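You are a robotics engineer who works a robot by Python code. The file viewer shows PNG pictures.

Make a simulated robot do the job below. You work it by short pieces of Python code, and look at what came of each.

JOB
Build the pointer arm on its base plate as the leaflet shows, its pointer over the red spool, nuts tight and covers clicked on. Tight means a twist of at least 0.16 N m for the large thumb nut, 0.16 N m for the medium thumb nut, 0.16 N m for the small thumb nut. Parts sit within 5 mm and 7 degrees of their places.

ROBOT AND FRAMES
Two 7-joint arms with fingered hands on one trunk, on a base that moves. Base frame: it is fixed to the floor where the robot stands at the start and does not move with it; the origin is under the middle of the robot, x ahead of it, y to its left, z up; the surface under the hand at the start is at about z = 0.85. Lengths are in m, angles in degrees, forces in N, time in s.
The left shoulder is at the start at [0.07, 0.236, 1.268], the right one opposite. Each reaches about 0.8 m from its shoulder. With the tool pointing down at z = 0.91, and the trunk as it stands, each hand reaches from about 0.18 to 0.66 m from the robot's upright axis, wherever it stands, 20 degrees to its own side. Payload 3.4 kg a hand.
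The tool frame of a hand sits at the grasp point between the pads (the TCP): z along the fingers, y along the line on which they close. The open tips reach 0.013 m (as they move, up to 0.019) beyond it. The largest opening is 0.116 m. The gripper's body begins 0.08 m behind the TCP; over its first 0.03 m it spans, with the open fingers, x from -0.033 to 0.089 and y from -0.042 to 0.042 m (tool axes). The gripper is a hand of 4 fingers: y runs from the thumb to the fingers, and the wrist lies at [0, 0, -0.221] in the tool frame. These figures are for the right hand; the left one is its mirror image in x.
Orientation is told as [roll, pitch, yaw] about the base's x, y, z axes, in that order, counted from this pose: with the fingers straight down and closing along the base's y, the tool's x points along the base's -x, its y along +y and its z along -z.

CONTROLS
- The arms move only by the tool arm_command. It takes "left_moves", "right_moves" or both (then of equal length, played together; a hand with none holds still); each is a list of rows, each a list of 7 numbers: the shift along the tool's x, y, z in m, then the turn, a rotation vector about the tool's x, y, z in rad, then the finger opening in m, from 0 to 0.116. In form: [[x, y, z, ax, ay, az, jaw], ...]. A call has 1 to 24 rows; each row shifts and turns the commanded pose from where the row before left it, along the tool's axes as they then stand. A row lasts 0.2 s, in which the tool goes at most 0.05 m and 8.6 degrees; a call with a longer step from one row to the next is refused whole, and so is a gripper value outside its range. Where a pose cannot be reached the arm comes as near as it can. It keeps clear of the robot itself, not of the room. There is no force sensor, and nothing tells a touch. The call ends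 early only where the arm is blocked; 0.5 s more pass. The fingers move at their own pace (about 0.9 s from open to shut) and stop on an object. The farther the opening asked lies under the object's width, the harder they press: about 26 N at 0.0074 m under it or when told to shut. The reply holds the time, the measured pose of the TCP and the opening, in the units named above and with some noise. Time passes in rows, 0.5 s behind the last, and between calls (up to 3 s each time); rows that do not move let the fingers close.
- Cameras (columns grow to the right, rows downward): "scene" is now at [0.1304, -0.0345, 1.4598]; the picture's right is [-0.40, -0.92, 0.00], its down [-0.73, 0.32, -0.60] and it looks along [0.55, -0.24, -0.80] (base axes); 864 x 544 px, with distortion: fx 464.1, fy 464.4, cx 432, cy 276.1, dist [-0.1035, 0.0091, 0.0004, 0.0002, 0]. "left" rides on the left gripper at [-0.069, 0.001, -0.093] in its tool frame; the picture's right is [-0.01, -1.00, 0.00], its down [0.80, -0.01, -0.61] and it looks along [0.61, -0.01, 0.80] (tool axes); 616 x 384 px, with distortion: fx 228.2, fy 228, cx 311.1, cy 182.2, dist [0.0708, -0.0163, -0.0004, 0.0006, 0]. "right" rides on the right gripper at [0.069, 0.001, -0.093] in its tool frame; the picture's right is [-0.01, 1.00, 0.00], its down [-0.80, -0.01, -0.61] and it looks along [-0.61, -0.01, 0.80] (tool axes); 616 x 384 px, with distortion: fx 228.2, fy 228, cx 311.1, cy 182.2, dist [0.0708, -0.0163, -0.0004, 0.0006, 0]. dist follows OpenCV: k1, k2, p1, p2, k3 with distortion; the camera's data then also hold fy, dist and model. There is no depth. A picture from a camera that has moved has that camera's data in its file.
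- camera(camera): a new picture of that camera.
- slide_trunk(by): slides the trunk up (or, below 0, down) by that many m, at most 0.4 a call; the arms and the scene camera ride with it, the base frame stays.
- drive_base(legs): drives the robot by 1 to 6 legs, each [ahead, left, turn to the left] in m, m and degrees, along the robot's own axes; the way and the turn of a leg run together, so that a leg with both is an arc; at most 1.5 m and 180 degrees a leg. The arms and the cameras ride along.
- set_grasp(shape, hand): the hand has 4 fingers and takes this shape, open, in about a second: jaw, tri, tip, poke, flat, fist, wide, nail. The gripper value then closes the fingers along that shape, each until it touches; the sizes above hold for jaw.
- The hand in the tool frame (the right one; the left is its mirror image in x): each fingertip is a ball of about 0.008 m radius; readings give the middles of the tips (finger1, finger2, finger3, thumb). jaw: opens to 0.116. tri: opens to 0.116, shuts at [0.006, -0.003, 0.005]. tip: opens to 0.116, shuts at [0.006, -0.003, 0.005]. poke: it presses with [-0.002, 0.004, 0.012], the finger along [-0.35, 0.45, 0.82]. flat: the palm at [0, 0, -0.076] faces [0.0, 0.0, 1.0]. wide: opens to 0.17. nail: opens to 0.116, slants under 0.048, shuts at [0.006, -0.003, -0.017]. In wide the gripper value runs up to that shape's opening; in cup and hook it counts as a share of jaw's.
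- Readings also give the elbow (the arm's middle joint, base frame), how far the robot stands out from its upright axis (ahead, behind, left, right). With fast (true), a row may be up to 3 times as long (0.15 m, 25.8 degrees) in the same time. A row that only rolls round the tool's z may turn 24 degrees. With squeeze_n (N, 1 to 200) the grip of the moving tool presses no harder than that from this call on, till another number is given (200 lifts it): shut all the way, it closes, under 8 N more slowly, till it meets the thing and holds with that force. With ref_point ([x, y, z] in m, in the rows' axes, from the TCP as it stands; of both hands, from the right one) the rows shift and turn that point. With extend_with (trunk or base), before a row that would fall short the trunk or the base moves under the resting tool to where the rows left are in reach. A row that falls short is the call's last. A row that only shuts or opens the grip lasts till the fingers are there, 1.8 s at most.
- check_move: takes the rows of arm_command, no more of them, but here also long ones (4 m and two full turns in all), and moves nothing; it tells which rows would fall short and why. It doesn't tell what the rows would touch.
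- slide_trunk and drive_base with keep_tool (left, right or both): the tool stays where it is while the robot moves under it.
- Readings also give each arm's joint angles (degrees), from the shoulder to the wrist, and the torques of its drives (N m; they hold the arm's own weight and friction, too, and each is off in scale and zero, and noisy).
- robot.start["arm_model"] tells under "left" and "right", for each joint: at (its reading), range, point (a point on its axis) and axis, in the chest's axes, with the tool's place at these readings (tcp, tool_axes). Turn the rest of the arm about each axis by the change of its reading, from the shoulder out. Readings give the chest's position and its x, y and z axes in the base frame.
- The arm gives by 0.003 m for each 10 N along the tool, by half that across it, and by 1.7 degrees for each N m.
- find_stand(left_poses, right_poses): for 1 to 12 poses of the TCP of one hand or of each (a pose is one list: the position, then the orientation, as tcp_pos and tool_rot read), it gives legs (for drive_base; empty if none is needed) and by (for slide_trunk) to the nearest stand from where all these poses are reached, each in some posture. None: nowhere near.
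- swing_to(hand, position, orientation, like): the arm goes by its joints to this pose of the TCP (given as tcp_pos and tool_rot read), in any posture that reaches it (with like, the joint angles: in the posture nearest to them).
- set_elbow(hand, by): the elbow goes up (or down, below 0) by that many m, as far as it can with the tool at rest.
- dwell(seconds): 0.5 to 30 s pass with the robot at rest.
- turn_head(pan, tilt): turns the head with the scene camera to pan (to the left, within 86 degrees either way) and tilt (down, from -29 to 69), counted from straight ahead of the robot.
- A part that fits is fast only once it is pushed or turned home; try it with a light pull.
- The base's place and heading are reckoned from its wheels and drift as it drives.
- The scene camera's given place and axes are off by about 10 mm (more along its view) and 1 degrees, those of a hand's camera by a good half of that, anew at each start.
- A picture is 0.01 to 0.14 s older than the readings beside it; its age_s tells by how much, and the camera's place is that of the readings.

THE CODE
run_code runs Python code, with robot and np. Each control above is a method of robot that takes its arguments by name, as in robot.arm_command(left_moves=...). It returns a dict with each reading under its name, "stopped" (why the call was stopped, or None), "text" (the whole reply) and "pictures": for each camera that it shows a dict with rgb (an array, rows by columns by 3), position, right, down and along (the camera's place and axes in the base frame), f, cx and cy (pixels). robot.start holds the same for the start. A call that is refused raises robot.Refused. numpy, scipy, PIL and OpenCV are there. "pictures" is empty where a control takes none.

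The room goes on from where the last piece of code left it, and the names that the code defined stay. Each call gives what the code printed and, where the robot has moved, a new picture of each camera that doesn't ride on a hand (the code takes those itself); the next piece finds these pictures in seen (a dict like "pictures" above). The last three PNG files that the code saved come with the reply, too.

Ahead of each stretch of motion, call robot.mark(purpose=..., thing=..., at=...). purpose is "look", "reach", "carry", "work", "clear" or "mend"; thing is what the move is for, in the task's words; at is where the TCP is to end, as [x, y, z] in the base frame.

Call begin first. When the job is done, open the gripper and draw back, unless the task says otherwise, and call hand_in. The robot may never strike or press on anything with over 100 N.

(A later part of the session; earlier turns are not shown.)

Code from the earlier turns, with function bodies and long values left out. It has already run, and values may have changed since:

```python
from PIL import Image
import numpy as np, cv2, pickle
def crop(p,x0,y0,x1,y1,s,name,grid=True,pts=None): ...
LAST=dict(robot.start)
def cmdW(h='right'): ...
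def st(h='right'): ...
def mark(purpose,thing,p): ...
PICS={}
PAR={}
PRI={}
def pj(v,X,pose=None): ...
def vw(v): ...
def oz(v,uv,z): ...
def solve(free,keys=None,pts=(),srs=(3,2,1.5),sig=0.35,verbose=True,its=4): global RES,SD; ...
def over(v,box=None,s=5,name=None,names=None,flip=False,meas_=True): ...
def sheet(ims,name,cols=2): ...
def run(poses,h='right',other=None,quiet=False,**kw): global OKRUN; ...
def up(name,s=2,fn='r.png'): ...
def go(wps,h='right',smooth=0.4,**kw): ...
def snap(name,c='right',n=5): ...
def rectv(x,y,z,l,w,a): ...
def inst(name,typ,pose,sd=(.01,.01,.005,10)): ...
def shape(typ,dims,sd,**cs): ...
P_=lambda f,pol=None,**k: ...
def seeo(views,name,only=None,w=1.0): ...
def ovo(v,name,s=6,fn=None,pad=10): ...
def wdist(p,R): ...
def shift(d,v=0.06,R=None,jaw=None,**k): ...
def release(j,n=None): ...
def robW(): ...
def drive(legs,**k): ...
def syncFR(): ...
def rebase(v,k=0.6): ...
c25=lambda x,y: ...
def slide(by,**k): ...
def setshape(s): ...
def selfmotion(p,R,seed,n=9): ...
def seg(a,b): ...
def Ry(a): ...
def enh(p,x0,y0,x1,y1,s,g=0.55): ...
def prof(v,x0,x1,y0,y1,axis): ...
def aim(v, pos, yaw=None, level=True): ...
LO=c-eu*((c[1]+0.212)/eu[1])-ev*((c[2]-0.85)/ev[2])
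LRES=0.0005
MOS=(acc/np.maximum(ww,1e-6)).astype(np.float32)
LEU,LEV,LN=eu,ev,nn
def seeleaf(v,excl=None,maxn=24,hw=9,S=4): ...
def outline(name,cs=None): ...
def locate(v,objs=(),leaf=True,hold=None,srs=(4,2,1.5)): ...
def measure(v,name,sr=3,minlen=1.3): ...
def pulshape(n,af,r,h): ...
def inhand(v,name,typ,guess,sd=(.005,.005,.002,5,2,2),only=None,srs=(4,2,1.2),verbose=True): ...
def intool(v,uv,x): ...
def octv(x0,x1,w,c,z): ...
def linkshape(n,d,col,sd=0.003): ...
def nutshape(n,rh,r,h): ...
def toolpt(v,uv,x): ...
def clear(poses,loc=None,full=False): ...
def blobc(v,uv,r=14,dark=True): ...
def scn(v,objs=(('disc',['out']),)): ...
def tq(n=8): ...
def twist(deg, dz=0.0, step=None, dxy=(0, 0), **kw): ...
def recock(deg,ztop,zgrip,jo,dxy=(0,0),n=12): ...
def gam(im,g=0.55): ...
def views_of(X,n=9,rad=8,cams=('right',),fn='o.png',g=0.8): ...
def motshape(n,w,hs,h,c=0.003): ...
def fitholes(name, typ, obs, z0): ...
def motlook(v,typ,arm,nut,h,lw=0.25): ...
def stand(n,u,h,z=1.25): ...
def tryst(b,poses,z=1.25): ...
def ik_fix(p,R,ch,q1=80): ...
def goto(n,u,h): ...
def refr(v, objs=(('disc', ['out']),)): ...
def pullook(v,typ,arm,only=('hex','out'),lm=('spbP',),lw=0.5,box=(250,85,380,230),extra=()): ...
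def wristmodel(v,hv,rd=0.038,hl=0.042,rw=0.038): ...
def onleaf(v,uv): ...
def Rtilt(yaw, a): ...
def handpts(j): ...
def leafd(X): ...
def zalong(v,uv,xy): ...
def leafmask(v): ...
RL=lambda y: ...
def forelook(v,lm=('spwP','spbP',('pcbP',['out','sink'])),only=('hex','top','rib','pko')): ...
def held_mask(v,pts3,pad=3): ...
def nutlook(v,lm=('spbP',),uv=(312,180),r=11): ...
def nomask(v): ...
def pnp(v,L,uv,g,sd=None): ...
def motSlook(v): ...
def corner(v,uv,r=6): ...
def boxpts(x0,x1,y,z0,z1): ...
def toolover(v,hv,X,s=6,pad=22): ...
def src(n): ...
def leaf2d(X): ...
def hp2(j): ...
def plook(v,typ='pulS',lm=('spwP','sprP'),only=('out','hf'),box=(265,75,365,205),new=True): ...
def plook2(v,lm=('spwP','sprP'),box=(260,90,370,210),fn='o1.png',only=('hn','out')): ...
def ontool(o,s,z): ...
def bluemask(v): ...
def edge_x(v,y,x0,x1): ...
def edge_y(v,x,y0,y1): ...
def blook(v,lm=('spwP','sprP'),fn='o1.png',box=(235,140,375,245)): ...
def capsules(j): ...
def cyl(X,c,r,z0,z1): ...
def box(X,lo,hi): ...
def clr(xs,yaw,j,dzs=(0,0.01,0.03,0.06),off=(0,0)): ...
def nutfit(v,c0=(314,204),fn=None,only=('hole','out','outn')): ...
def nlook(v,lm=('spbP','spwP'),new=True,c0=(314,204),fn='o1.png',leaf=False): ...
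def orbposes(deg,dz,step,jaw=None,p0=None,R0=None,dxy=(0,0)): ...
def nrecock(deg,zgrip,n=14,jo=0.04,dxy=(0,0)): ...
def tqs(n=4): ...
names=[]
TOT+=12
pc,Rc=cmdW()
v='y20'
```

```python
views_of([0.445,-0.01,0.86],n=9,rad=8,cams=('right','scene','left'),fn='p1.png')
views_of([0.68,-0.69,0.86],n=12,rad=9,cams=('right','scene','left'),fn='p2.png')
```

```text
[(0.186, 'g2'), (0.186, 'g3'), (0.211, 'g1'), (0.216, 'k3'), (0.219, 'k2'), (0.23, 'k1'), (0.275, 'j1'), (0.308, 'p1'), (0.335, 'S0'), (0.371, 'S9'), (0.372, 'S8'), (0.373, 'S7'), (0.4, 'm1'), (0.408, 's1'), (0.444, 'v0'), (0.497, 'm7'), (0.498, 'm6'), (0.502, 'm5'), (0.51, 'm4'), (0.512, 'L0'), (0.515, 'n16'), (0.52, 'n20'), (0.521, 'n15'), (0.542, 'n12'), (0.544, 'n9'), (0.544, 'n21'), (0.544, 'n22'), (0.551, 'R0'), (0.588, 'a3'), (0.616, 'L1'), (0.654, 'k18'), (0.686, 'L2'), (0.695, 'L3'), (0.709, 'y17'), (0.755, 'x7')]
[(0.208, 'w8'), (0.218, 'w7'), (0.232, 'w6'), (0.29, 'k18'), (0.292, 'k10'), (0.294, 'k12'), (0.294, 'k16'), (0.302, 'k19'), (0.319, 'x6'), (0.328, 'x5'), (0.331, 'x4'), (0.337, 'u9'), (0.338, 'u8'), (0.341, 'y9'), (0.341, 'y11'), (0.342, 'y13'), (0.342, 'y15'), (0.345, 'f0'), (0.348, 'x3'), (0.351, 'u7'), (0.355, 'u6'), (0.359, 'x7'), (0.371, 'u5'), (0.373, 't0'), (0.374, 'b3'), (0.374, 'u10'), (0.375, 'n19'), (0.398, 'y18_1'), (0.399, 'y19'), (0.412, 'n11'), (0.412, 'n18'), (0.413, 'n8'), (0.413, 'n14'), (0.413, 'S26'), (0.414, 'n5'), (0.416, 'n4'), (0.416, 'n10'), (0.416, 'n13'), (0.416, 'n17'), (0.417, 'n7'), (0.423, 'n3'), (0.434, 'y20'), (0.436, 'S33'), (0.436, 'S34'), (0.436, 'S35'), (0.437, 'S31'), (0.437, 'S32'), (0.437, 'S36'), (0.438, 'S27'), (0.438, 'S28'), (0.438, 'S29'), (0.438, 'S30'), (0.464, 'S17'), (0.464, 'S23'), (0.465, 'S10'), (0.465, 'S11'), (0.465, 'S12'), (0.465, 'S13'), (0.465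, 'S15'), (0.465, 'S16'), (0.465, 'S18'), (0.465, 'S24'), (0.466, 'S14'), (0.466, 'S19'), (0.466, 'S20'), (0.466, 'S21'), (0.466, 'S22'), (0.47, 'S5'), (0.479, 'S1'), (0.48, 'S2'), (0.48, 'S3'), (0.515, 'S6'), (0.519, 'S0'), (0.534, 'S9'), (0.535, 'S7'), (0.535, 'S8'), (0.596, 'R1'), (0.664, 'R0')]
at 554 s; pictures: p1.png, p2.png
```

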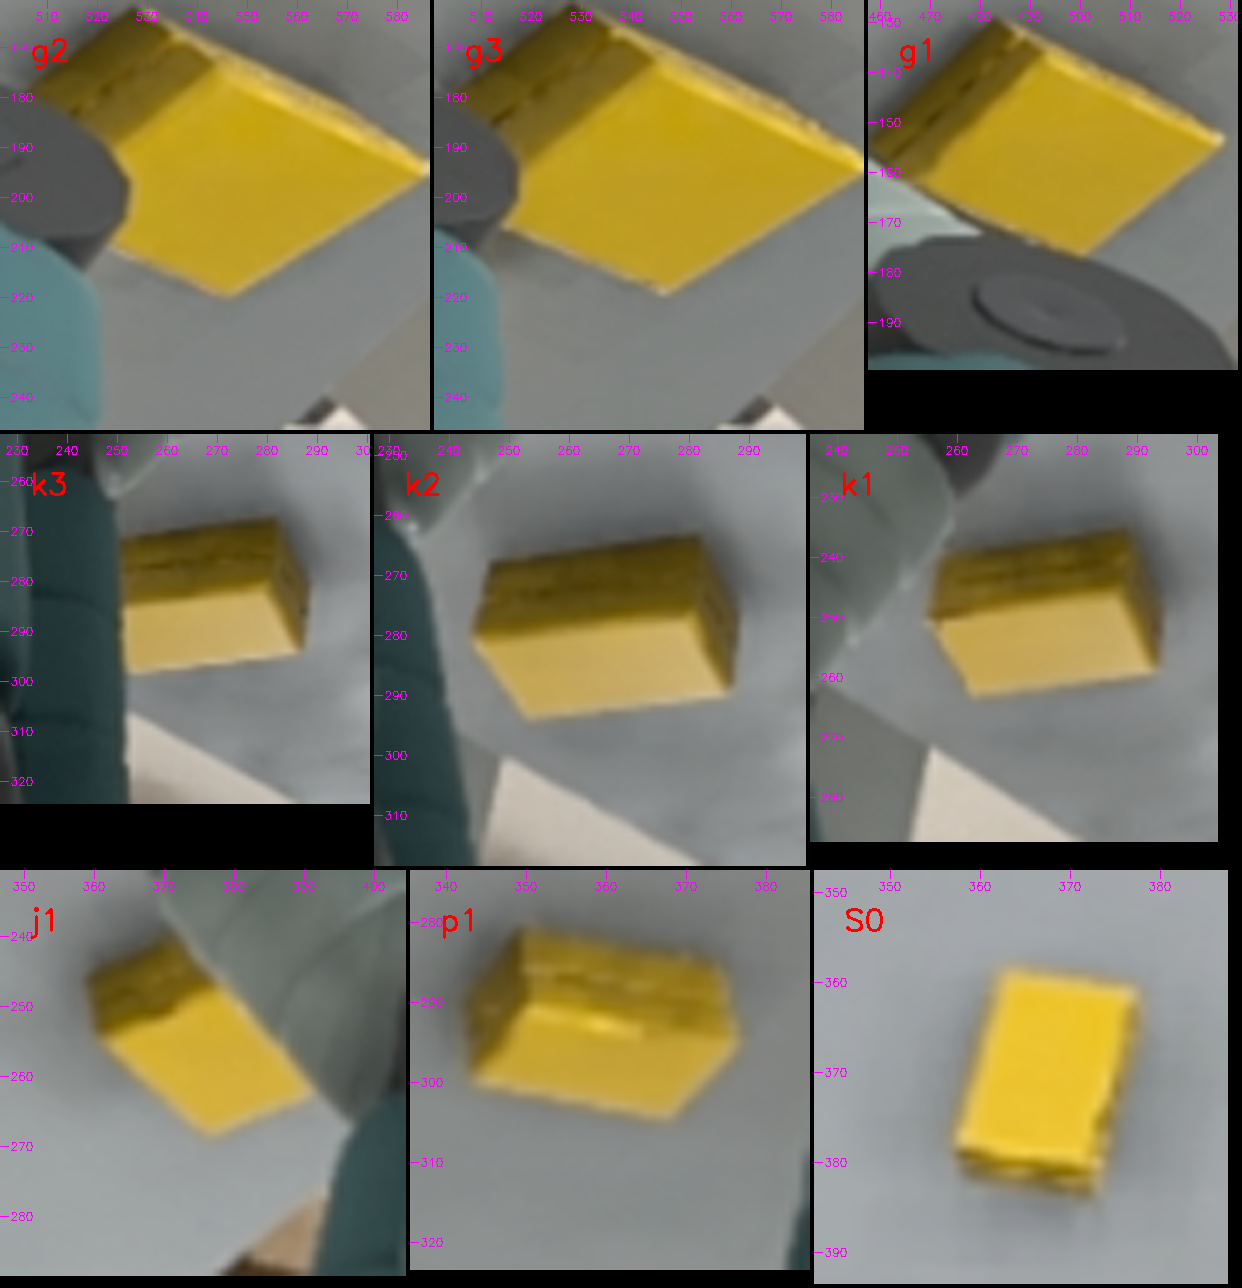

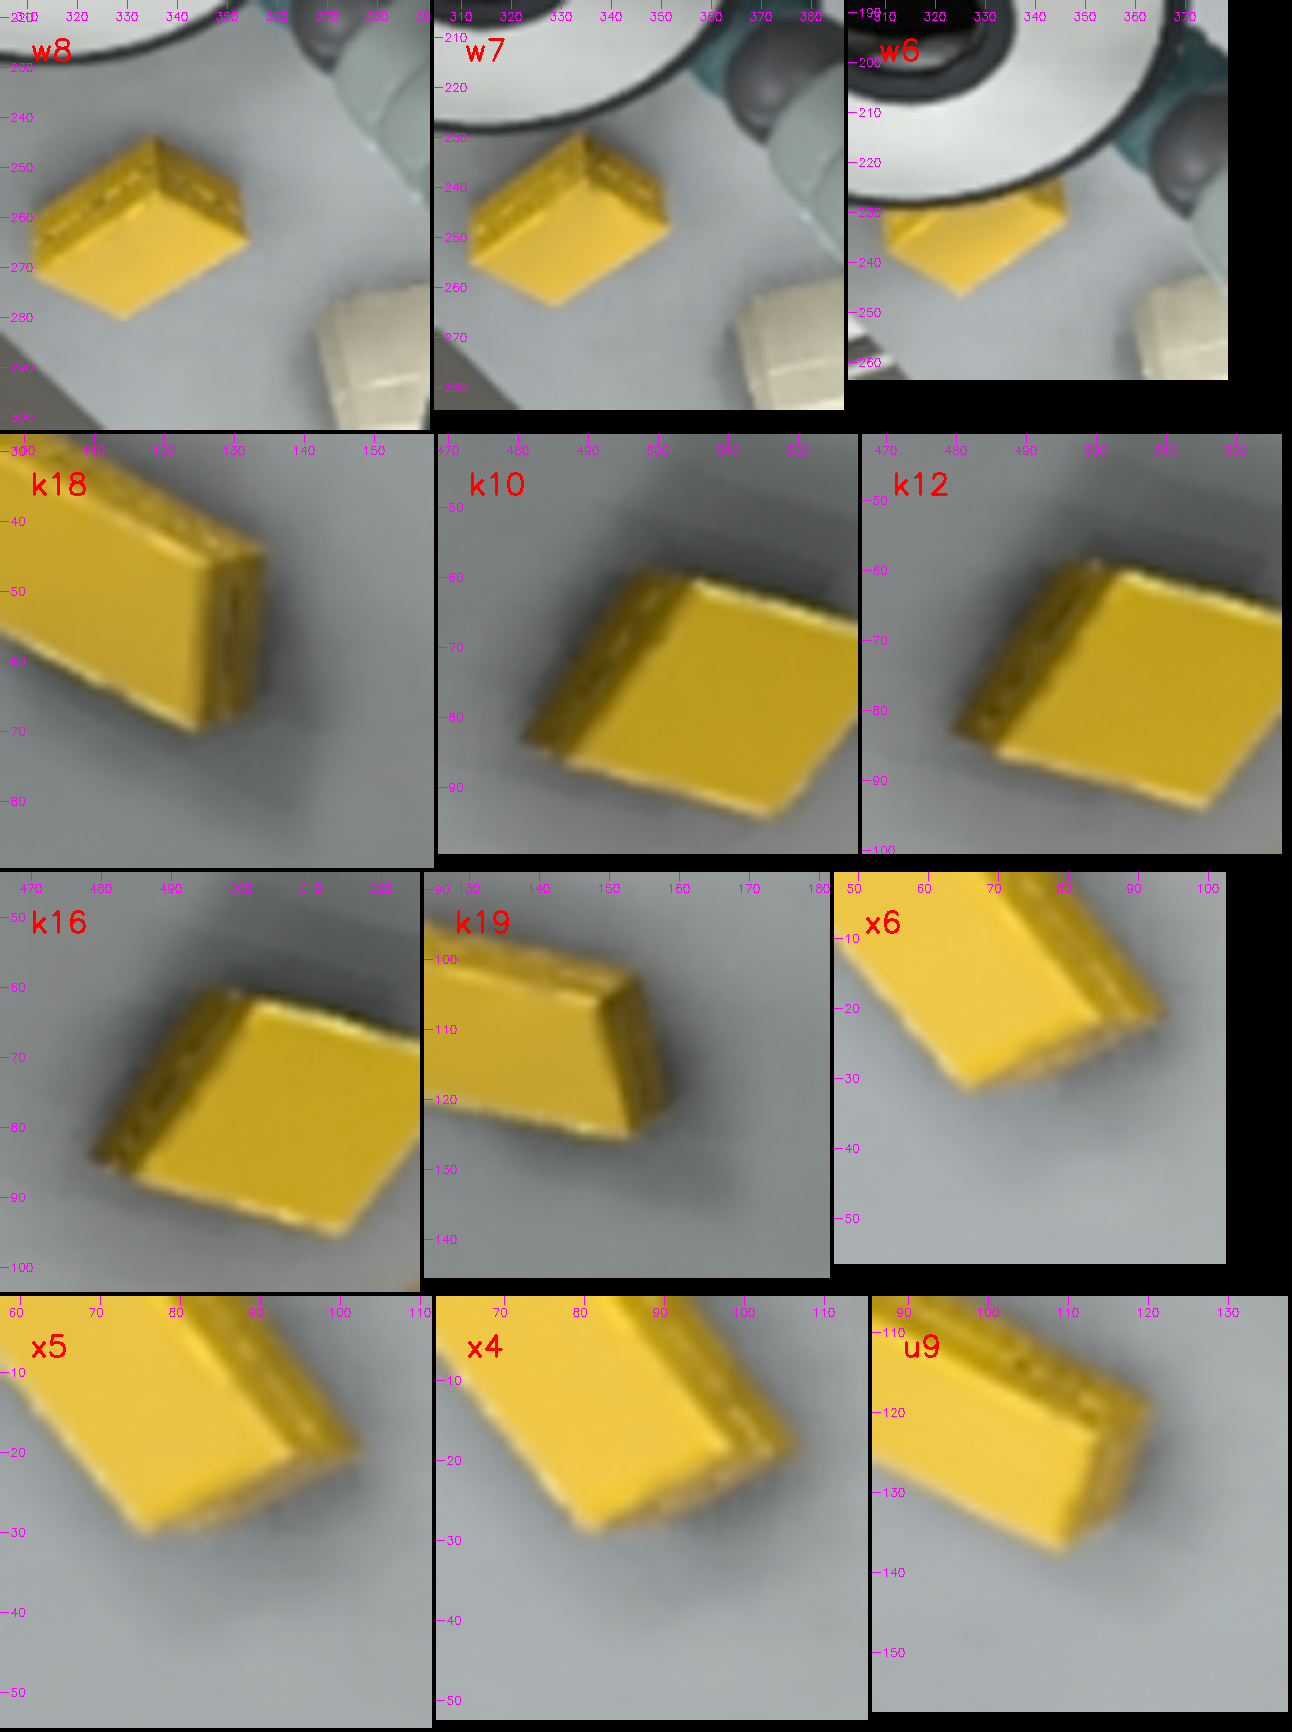

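```python
def boxshape(n,d):
    shape(n,d,[.004,.004,.003],top=P_(lambda d:rectv(0,0,-.0004,d[0],d[1],0),None,side='far'),topn=P_(lambda d:rectv(0,0,-.0004,d[0],d[1],0),-1,side='near',w=0.4),bot=P_(lambda d:rectv(0,0,-d[2]+.0004,d[0],d[1],0),None,side='near',w=0.6))
z=0.862
Q1=oz('k1',np.array([[255,250.5],[287.5,246],[293.5,259.5],[262.5,263.5]]),z);print(Q1)
Q2=oz('w8',np.array([[336,254],[354.5,264.5],[329,280.5],[310.5,270.5]]),z);print(Q2)
def frq(Q):
    e=[Q[1]-Q[0],Q[2]-Q[1]];L=[np.linalg.norm(x) for x in e];k=int(np.argmax(L));return [*Q.mean(0),np.degrees(np.arctan2(e[k][1],e[k][0]))],sorted(L)[::-1]
p1_,L1=frq(Q1);p2_,L2=frq(Q2);print(p1_,L1,p2_,L2)
boxshape('cov1',[0.034,0.022,0.012]);boxshape('cov2',[0.034,0.022,0.012])
inst('c1','cov1',p1_,sd=(.004,.004,.003,5));inst('c2','cov2',p2_,sd=(.004,.004,.003,5))
v1=['k1','k2','p1','g1','S0'];v2=['w8','w7','u9','u10','y9','k19']
for it in range(2):
    ks=seeo(v1,'c1');solve(['o_c1','d_cov1'],keys=ks,srs=(3,2,1.5),verbose=it==1)
    ks=seeo(v2,'c2');solve(['o_c2','d_cov2'],keys=ks,srs=(3,2,1.5),verbose=it==1)
sheet([ovo(v,'c1',7) for v in v1]+[ovo(v,'c2',7) for v in v2],'o1.png',4)
print(MOS.shape)
H_,W_=MOS.shape;m=MOS.astype(np.uint8)
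Image.fromarray(m).save('p1.png')
```

```text
[[ 0.4397  0.0043  0.862 ]
 [ 0.4674 -0.0087  0.862 ]
 [ 0.4588 -0.0277  0.862 ]
 [ 0.431  -0.0145  0.862 ]]
[[ 0.665  -0.6938  0.862 ]
 [ 0.6855 -0.6866  0.862 ]
 [ 0.6968 -0.7168  0.862 ]
 [ 0.6748 -0.7235  0.862 ]]
[np.float64(0.44922295787721706), np.float64(-0.011620327341512974), np.float64(0.862), np.float64(-25.221259734583757)] [np.float64(0.03056661770345924), np.float64(0.020801474910722675)] [np.float64(0.6805072997809011), np.float64(-0.7051855308267234), np.float64(0.862), np.float64(-69.48033454534763)] [np.float64(0.03225647295706087), np.float64(0.021700425451926558)]
med|r| {'S0': 0.31, 'g1': 0.1, 'k1': 0.75, 'k2': 0.44, 'p1': 0.13}
o_c1 [  0.4474  -0.0132   0.8617 -24.7014] sd [0.0001 0.0001 0.0001 0.4649]
d_cov1 [0.031  0.0198 0.0137] sd [0.0002 0.0002 0.0002]
med|r| {'k19': 0.49, 'u10': 0.16, 'u9': 0.12, 'w7': 0.19, 'w8': 0.12, 'y9': 0.11}
o_c2 [  0.6844  -0.707    0.8602 -70.9304] sd [0.0001 0.0001 0.0001 0.2569]
d_cov2 [0.0319 0.0222 0.012 ] sd [0.0001 0.0001 0.0002]
(600, 850)
at 554 s; pictures: o1.png, p1.png
```

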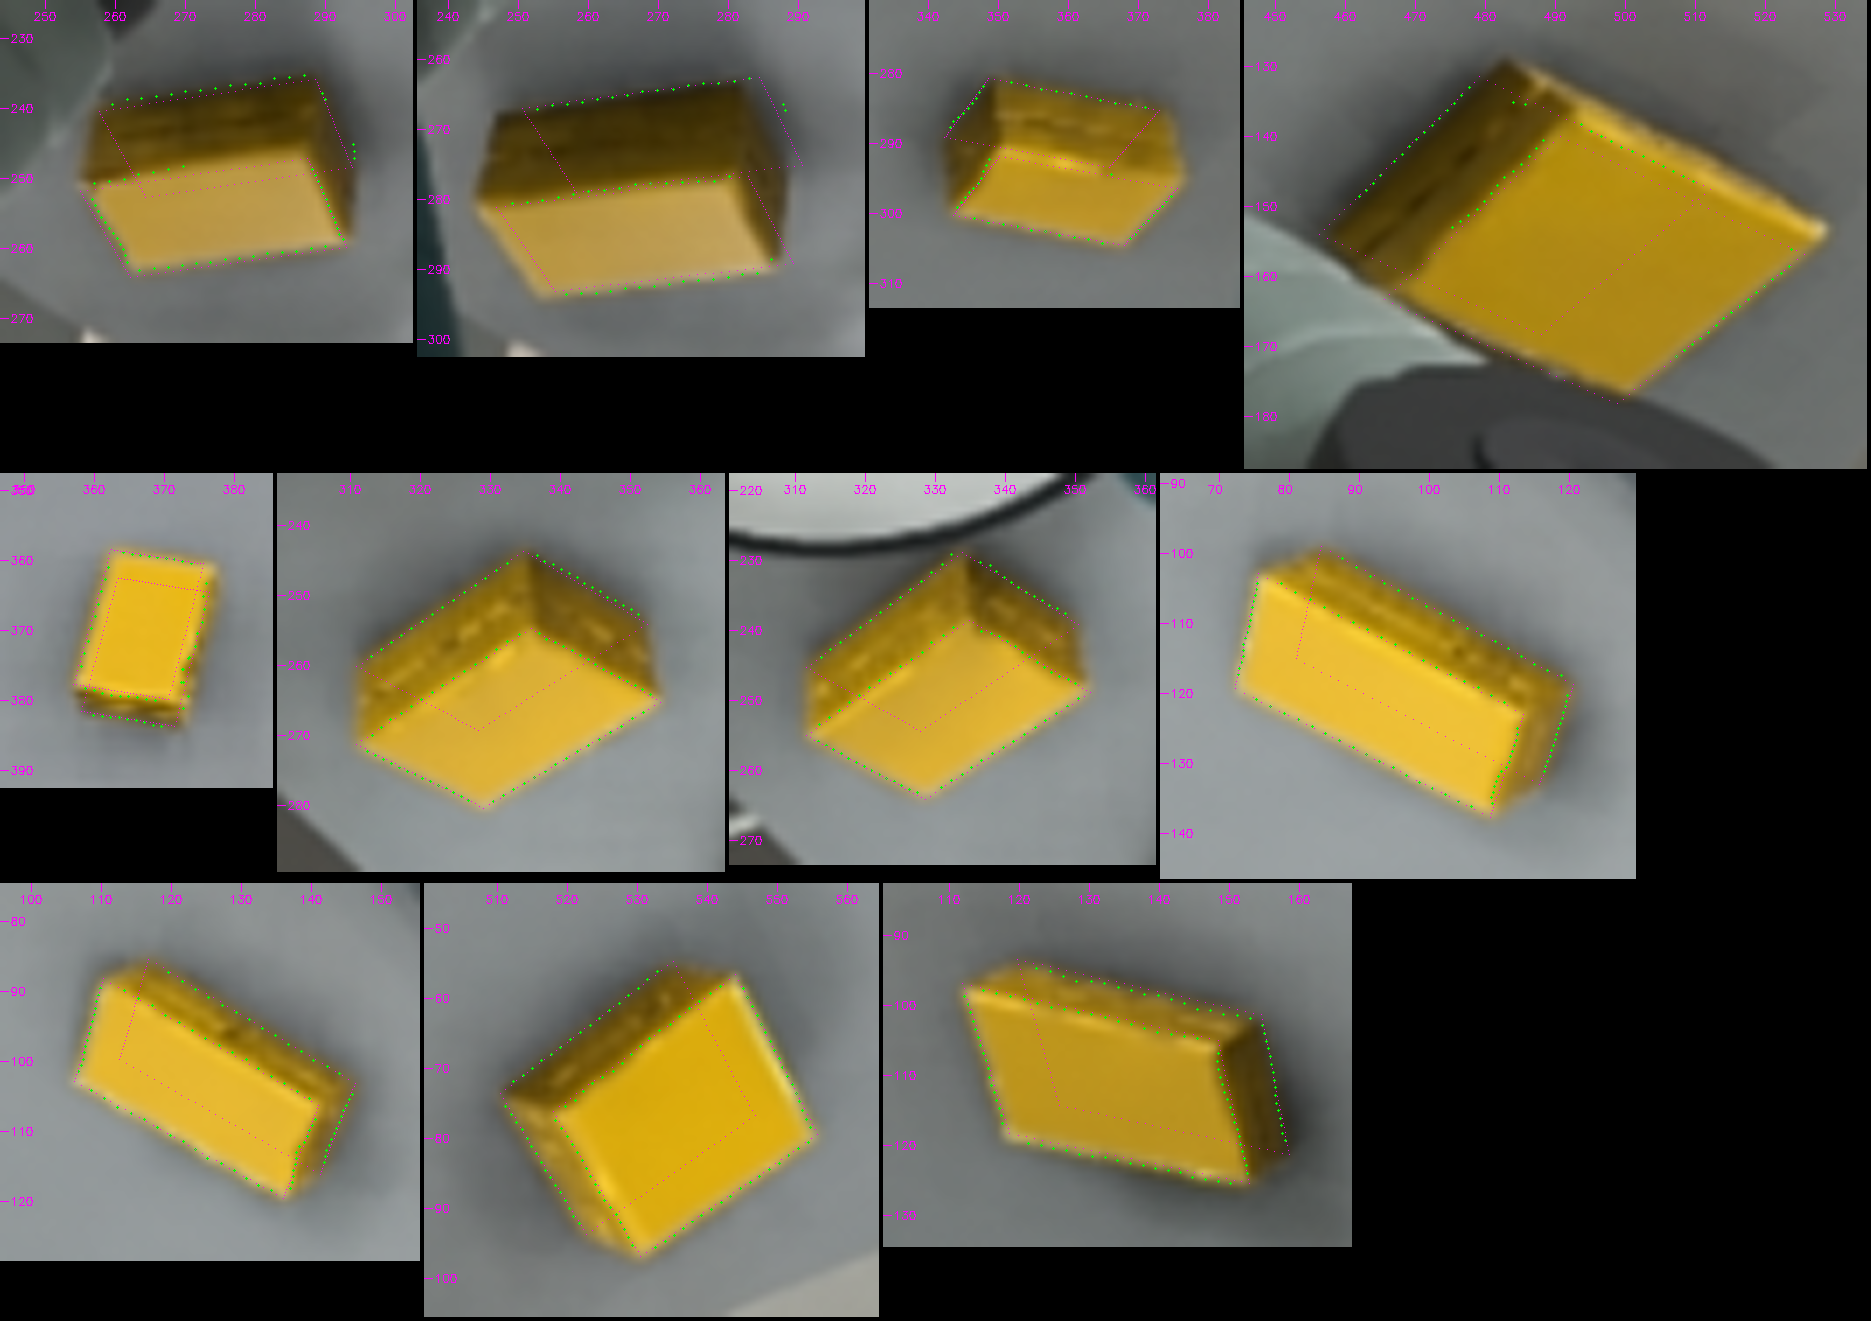

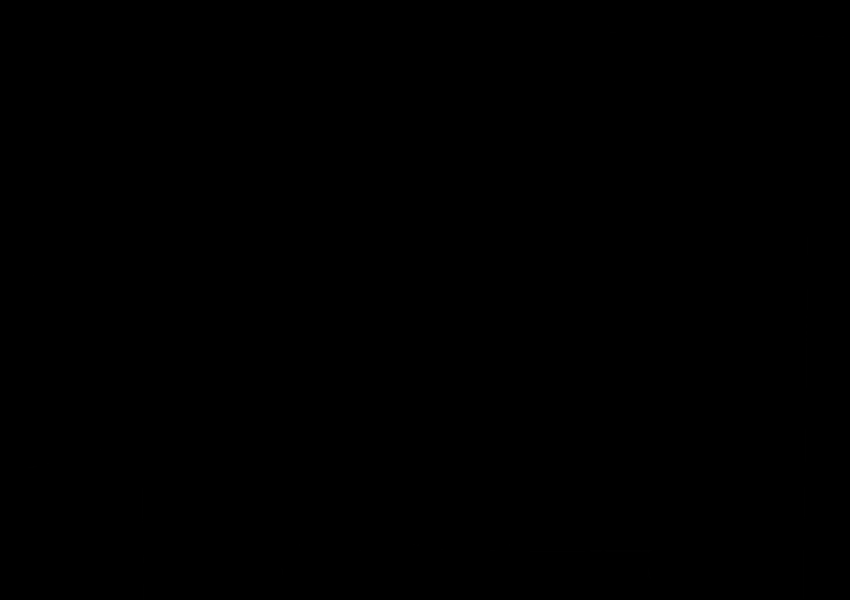

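```python
print(MOS.min(),MOS.max())
ims=[]
for v in ('x3','y19','u10','j9','k13','k7'):
    q=vw(v);g=np.meshgrid(np.arange(850),np.arange(380,600));X=LO+(g[0][...,None]*LEU+g[1][...,None]*LEV)*LRES
    uv=pj(v,X.reshape(-1,3)).reshape(220,850,2).astype(np.float32);ims.append(cv2.remap(q['rgb'],uv[...,0],uv[...,1],cv2.INTER_CUBIC))
m=(np.clip((MOS-MOS.min())/(np.percentile(MOS,99)-MOS.min()),0,1)*255).astype(np.uint8)
Image.fromarray(cv2.resize(m,None,fx=1.8,fy=1.8,interpolation=cv2.INTER_CUBIC)).save('p2.png')
sheet([crop(PICS[v],100,110,530,300,3,None) for v in ('u5','x2','y1')],'o2.png',1)
for v in ('u5','x2','y1'):print(v,PICS[v]['read']['right_opening'])
print(PAR['o_motS'],PAR['d_motS'],PAR['o_armP'],PAR['o_foreP'])
```

```text
0.0 1.0264693
u5 0.0137
x2 0.0264
y1 0.0354
[  0.5698  -0.1165   0.8743 -19.8819] [0.035  0.013  0.025  0.0034 0.0013] [  0.5725  -0.4212   0.9555 -90.3113  -0.0952   0.0308] [   0.5716   -0.562     0.9817 -150.6165    0.6776   -0.3258]
at 554 s; pictures: p2.png, o2.png
```

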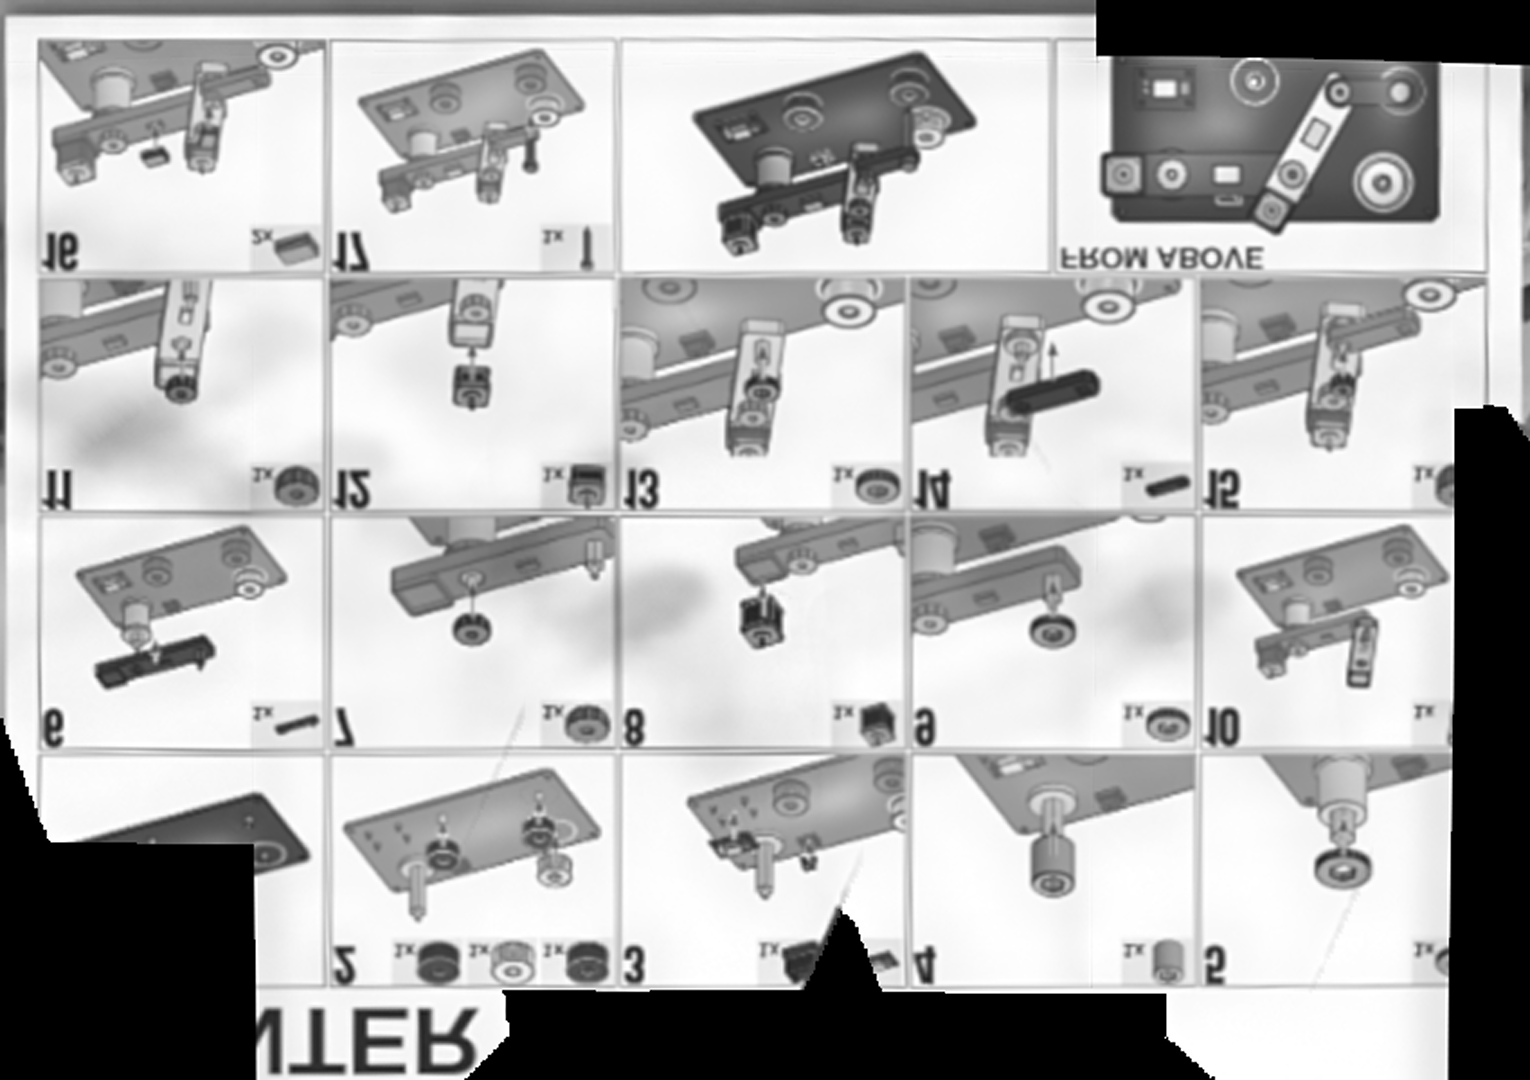

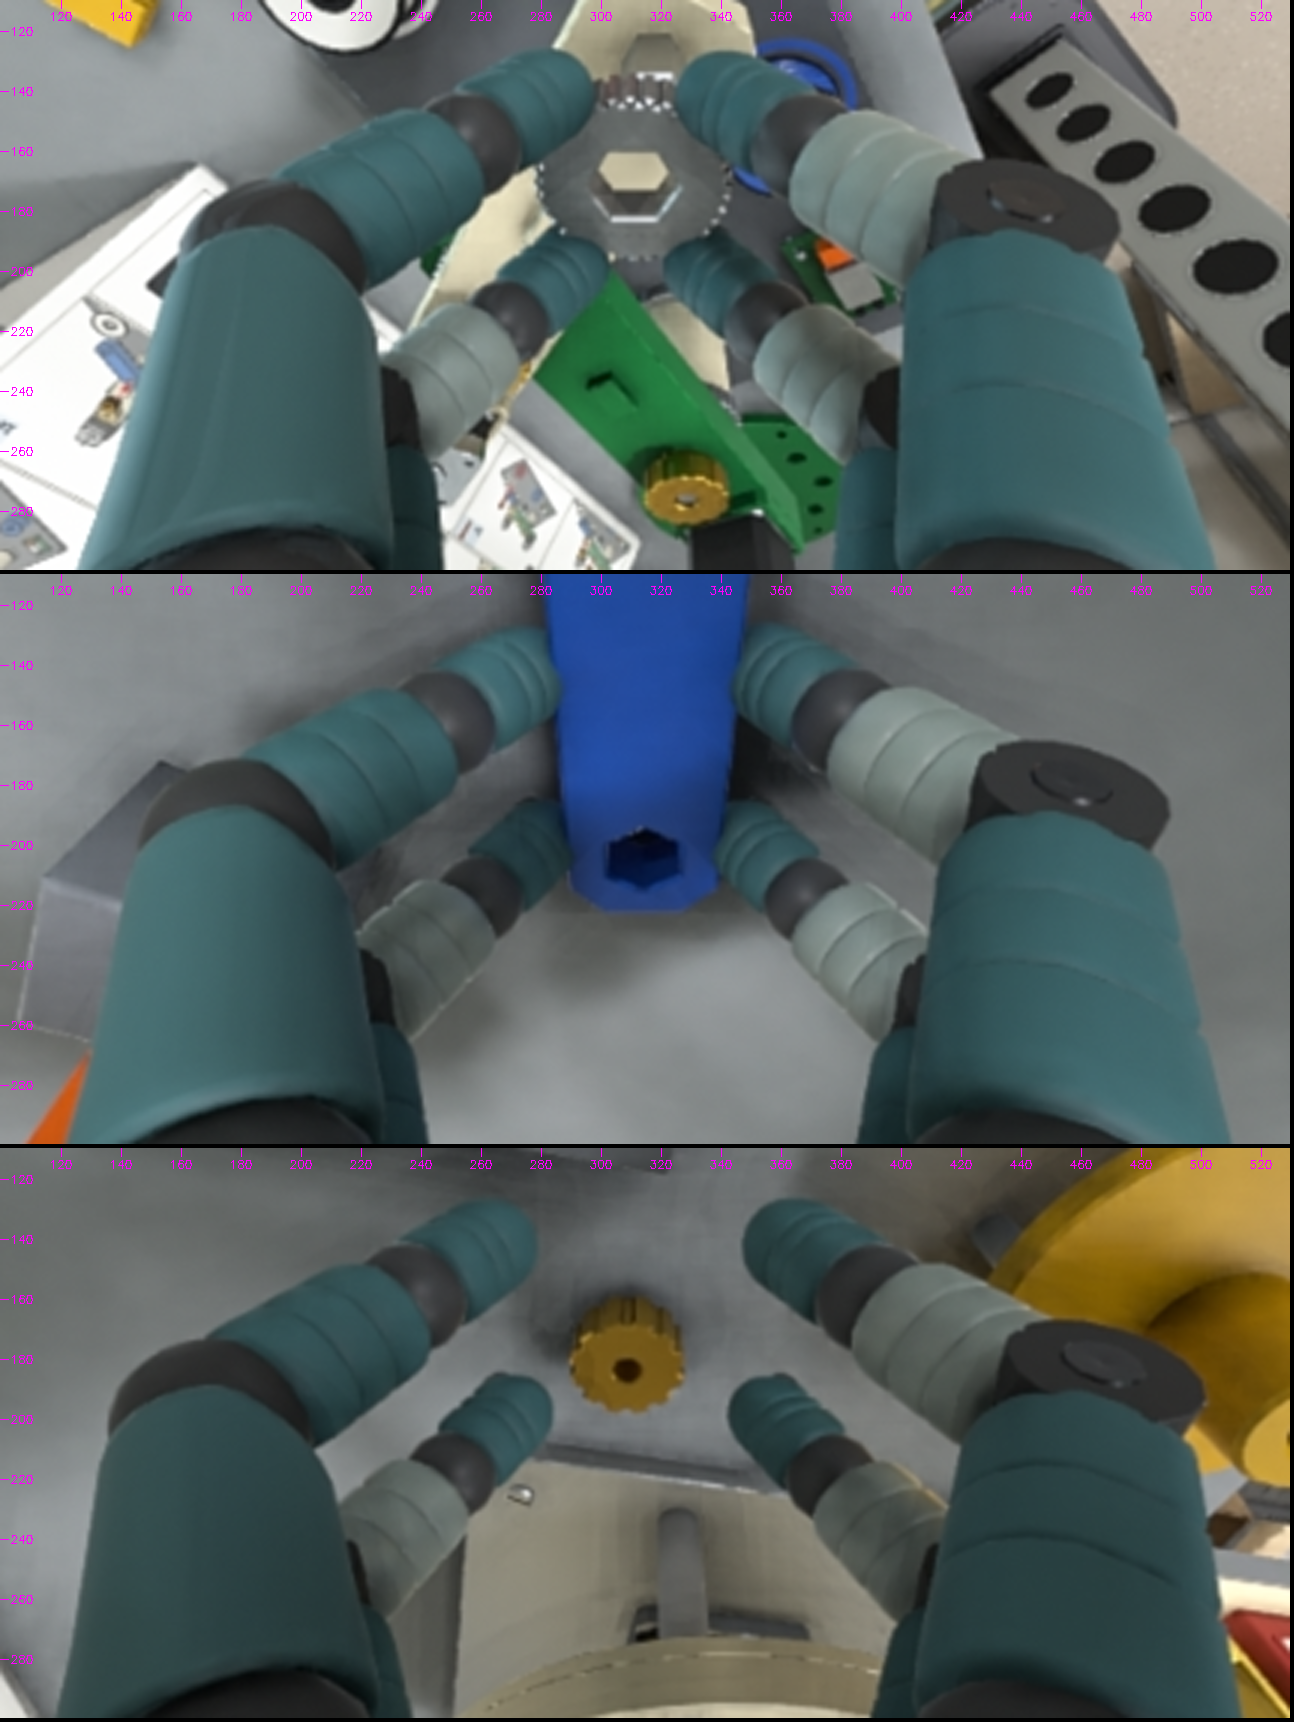

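```python
for v,b_,k_ in (('u5',(365,160),(442,176)),('x2',(380,160),(457,179)),('y1',(389,160),(468,181))):
    f=np.array(PICS[v]['read']['right_fingertips'])[0]
    print(v,'tip',f,'ball',toolpt(v,b_,0.019).round(4),'knuckle',toolpt(v,k_,0.0295).round(4),'rim',toolpt(v,(k_[0]+31,k_[1]+8),0.0295).round(4))
# the small motor and the forearm's motor end, from recent views
for v,pts in (('S36',None),):pass
X=np.array([0.6136,-0.538,1.0]);views_of(X,n=6,rad=12,cams=('right',),fn='o1.png')
ps=[('c2',[0.6844,-0.707,0.862],109),('c2b',[0.6844,-0.707,0.862],-71),('ribF',[0.524,-0.588,0.996],29),('ribFb',[0.524,-0.588,0.996],209),('c1',[0.448,-0.012,0.863],-25),('c1b',[0.448,-0.012,0.863],155),('ribU',[0.572,-0.485,0.97],90),('ribUb',[0.572,-0.485,0.97],-90),('ptr',[0.775,-0.133,0.96],90),('ptrup',[0.775,-0.133,1.01],90),('hole',[0.474,-0.686,1.125],90),('holeb',[0.474,-0.686,1.015],90)]
for bb in ((0.215,-0.085,16),(0.24,-0.10,22)):tryst(bb,ps)
```

```text
u5 tip [0.0184 0.0134 0.0042] ball [ 0.019   0.0222 -0.0121] knuckle [ 0.0295  0.0393 -0.0385] rim [ 0.0295  0.0462 -0.0425]
x2 tip [0.0188 0.0206 0.004 ] ball [ 0.019   0.0286 -0.0121] knuckle [ 0.0295  0.043  -0.04  ] rim [ 0.0295  0.0496 -0.0439]
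y1 tip [0.0194 0.0245 0.0042] ball [ 0.019   0.0324 -0.0121] knuckle [ 0.0295  0.0456 -0.041 ] rim [ 0.0295  0.0519 -0.0448]
[(0.097, 'k10'), (0.098, 'k12'), (0.098, 'k16'), (0.11, 'k6'), (0.113, 'k8'), (0.114, 'k5'), (0.121, 'j8'), (0.125, 'j5'), (0.126, 'k4'), (0.126, 'j6'), (0.126, 'j7'), (0.131, 'j4'), (0.139, 'j3'), (0.15, 'k18'), (0.151, 'k19'), (0.155, 'q5'), (0.155, 'q9'), (0.166, 'j9'), (0.171, 'n19'), (0.206, 'n4'), (0.212, 'n3'), (0.214, 'y16'), (0.252, 'u7'), (0.254, 'u6'), (0.266, 'u5'), (0.268, 'u10'), (0.272, 'y18_0'), (0.274, 'y8'), (0.274, 'y17'), (0.385, 'R1')]
stand (0.215, -0.085, 16) S [ 0.343 -0.294  1.25 ]
  c2       d 0.562 hor 0.536 az  -66 [  65.   82. -107.   40.  -57.   61.  -53.] e 0.0000
  c2b      d 0.562 hor 0.536 az  -66 [  65.   82. -108.   40.  -57.   61.  127.] e 0.0000
  ribF     d 0.347 hor 0.346 az  -74 [ 80. 137. -93. 118. -88.  78.  58.] e 0.0000
  ribFb    d 0.347 hor 0.346 az  -74 [  80.  137.  -93.  118.  -88.   78. -122.] e 0.0000
  c1       d 0.343 hor 0.301 az   54 [  69.   16. -107.  119. -119.   81. -120.] e 0.0000
  c1b      d 0.343 hor 0.301 az   54 [  57.   18.  -98.  119. -126.   90.   54.] e 0.0000
  ribU     d 0.304 hor 0.298 az  -56 [ 78. 124. -95. 128. -94.  75.  21.] e 0.0000
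  ribUb    d 0.304 hor 0.298 az  -56 [  78.  124.  -95.  128.  -94.   75. -159.] e 0.0000
  ptr      d 0.466 hor 0.461 az    4 [ 81.  40. -89.  85. -96.  84.  60.] e 0.0000
  ptrup    d 0.461 hor 0.461 az    4 [ 86.  41. -88.  86. -93.  89.  61.] e 0.0000
  hole     d 0.425 hor 0.414 az  -88 [ 83. 140. -73.  97. -83. 101. -25.] e 0.0000
  holeb    d 0.414 hor 0.414 az  -88 [ 79. 141. -92. 100. -83.  80. -25.] e 0.0000
stand (0.24, -0.1, 22) S [ 0.389 -0.294  1.25 ]
  c2       d 0.534 hor 0.508 az  -76 [  74.   99. -119.   57.  -60.   56.  -49.] e 0.0000
  c2b      d 0.534 hor 0.508 az  -76 [  75.   99. -119.   57.  -60.   56.  131.] e 0.0000
  ribF     d 0.325 hor 0.323 az  -87 [ 67. 147. -95. 124. -81.  66.  52.] e 0.0546
  ribFb    d 0.325 hor 0.323 az  -87 [ -3. 147. -87. 124.   3.  27. 172.] e 0.0474
  c1       d 0.333 hor 0.288 az   56 [  68.   16. -108.  122. -121.   82. -111.] e 0.0000
  c1b      d 0.333 hor 0.288 az   56 [  55.   19.  -98.  122. -128.   92.   62.] e 0.0000
  ribU     d 0.271 hor 0.264 az  -68 [ 77. 140. -98. 136. -95.  72.  18.] e 0.0000
  ribUb    d 0.271 hor 0.264 az  -68 [  76.  140.  -98.  136.  -94.   71. -162.] e 0.0000
  ptr      d 0.424 hor 0.418 az    1 [ 80.  51. -89.  98. -97.  84.  69.] e 0.0000
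  ptrup    d 0.419 hor 0.418 az    1 [ 86.  52. -88.  99. -93.  89.  69.] e 0.0000
  hole     d 0.412 hor 0.401 az -100 [101. 147. -71. 101. -95. 115. -29.] e 0.0310
  holeb    d 0.401 hor 0.401 az -100 [ 63. 147. -98. 105. -70.  66. -33.] e 0.0779
at 554 s; pictures: o1.png
```

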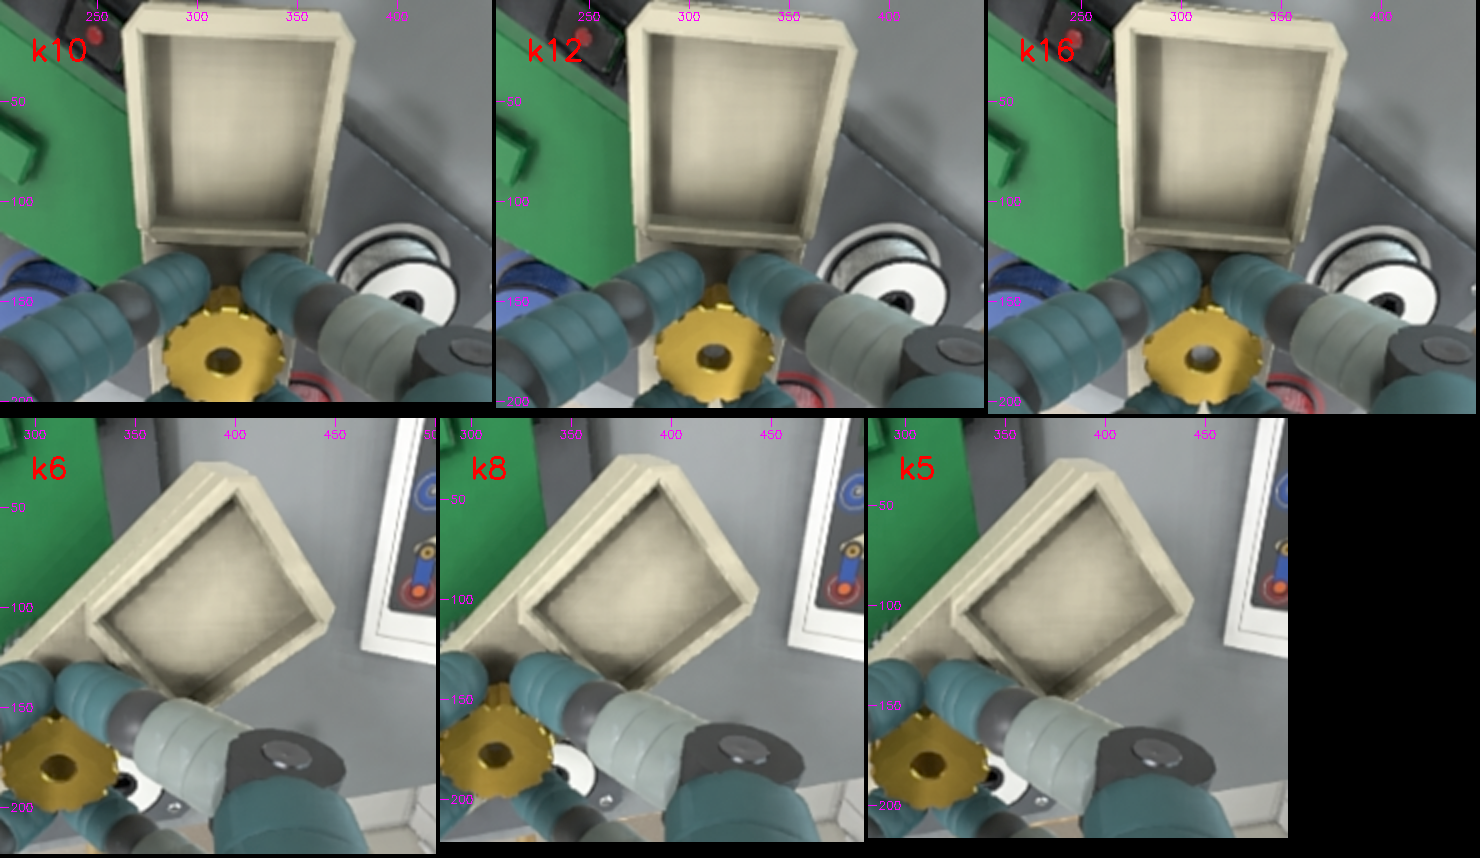

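```python
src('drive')
c2=PAR['o_c2'].copy()
mark('reach','yellow cover',[c2[0],c2[1],0.862])
goto(0.215,-0.093,14.5)
refr('S44')
st()
up('S44',2,'o2.png')
```

```text
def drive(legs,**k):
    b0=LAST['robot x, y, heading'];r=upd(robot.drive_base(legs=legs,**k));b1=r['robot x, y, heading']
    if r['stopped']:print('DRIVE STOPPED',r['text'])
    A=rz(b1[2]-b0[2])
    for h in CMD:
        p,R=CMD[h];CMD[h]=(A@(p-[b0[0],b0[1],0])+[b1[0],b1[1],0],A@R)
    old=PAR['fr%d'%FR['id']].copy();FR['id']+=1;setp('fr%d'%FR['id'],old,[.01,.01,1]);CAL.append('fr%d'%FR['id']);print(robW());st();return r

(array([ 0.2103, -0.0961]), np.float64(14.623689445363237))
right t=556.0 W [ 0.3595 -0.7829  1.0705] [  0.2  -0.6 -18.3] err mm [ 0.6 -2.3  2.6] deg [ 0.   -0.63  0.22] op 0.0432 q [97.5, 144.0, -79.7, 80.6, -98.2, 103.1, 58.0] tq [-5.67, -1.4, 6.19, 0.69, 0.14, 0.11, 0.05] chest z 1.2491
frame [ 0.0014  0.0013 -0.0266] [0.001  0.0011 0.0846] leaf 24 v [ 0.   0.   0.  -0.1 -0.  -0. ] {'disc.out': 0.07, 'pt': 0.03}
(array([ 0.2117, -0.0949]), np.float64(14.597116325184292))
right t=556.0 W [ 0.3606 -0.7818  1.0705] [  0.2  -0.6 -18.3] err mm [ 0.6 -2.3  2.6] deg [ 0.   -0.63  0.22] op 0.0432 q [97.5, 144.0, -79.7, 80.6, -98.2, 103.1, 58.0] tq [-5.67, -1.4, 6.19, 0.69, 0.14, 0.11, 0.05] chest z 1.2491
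at 556 s; pictures: scene, o2.png
```

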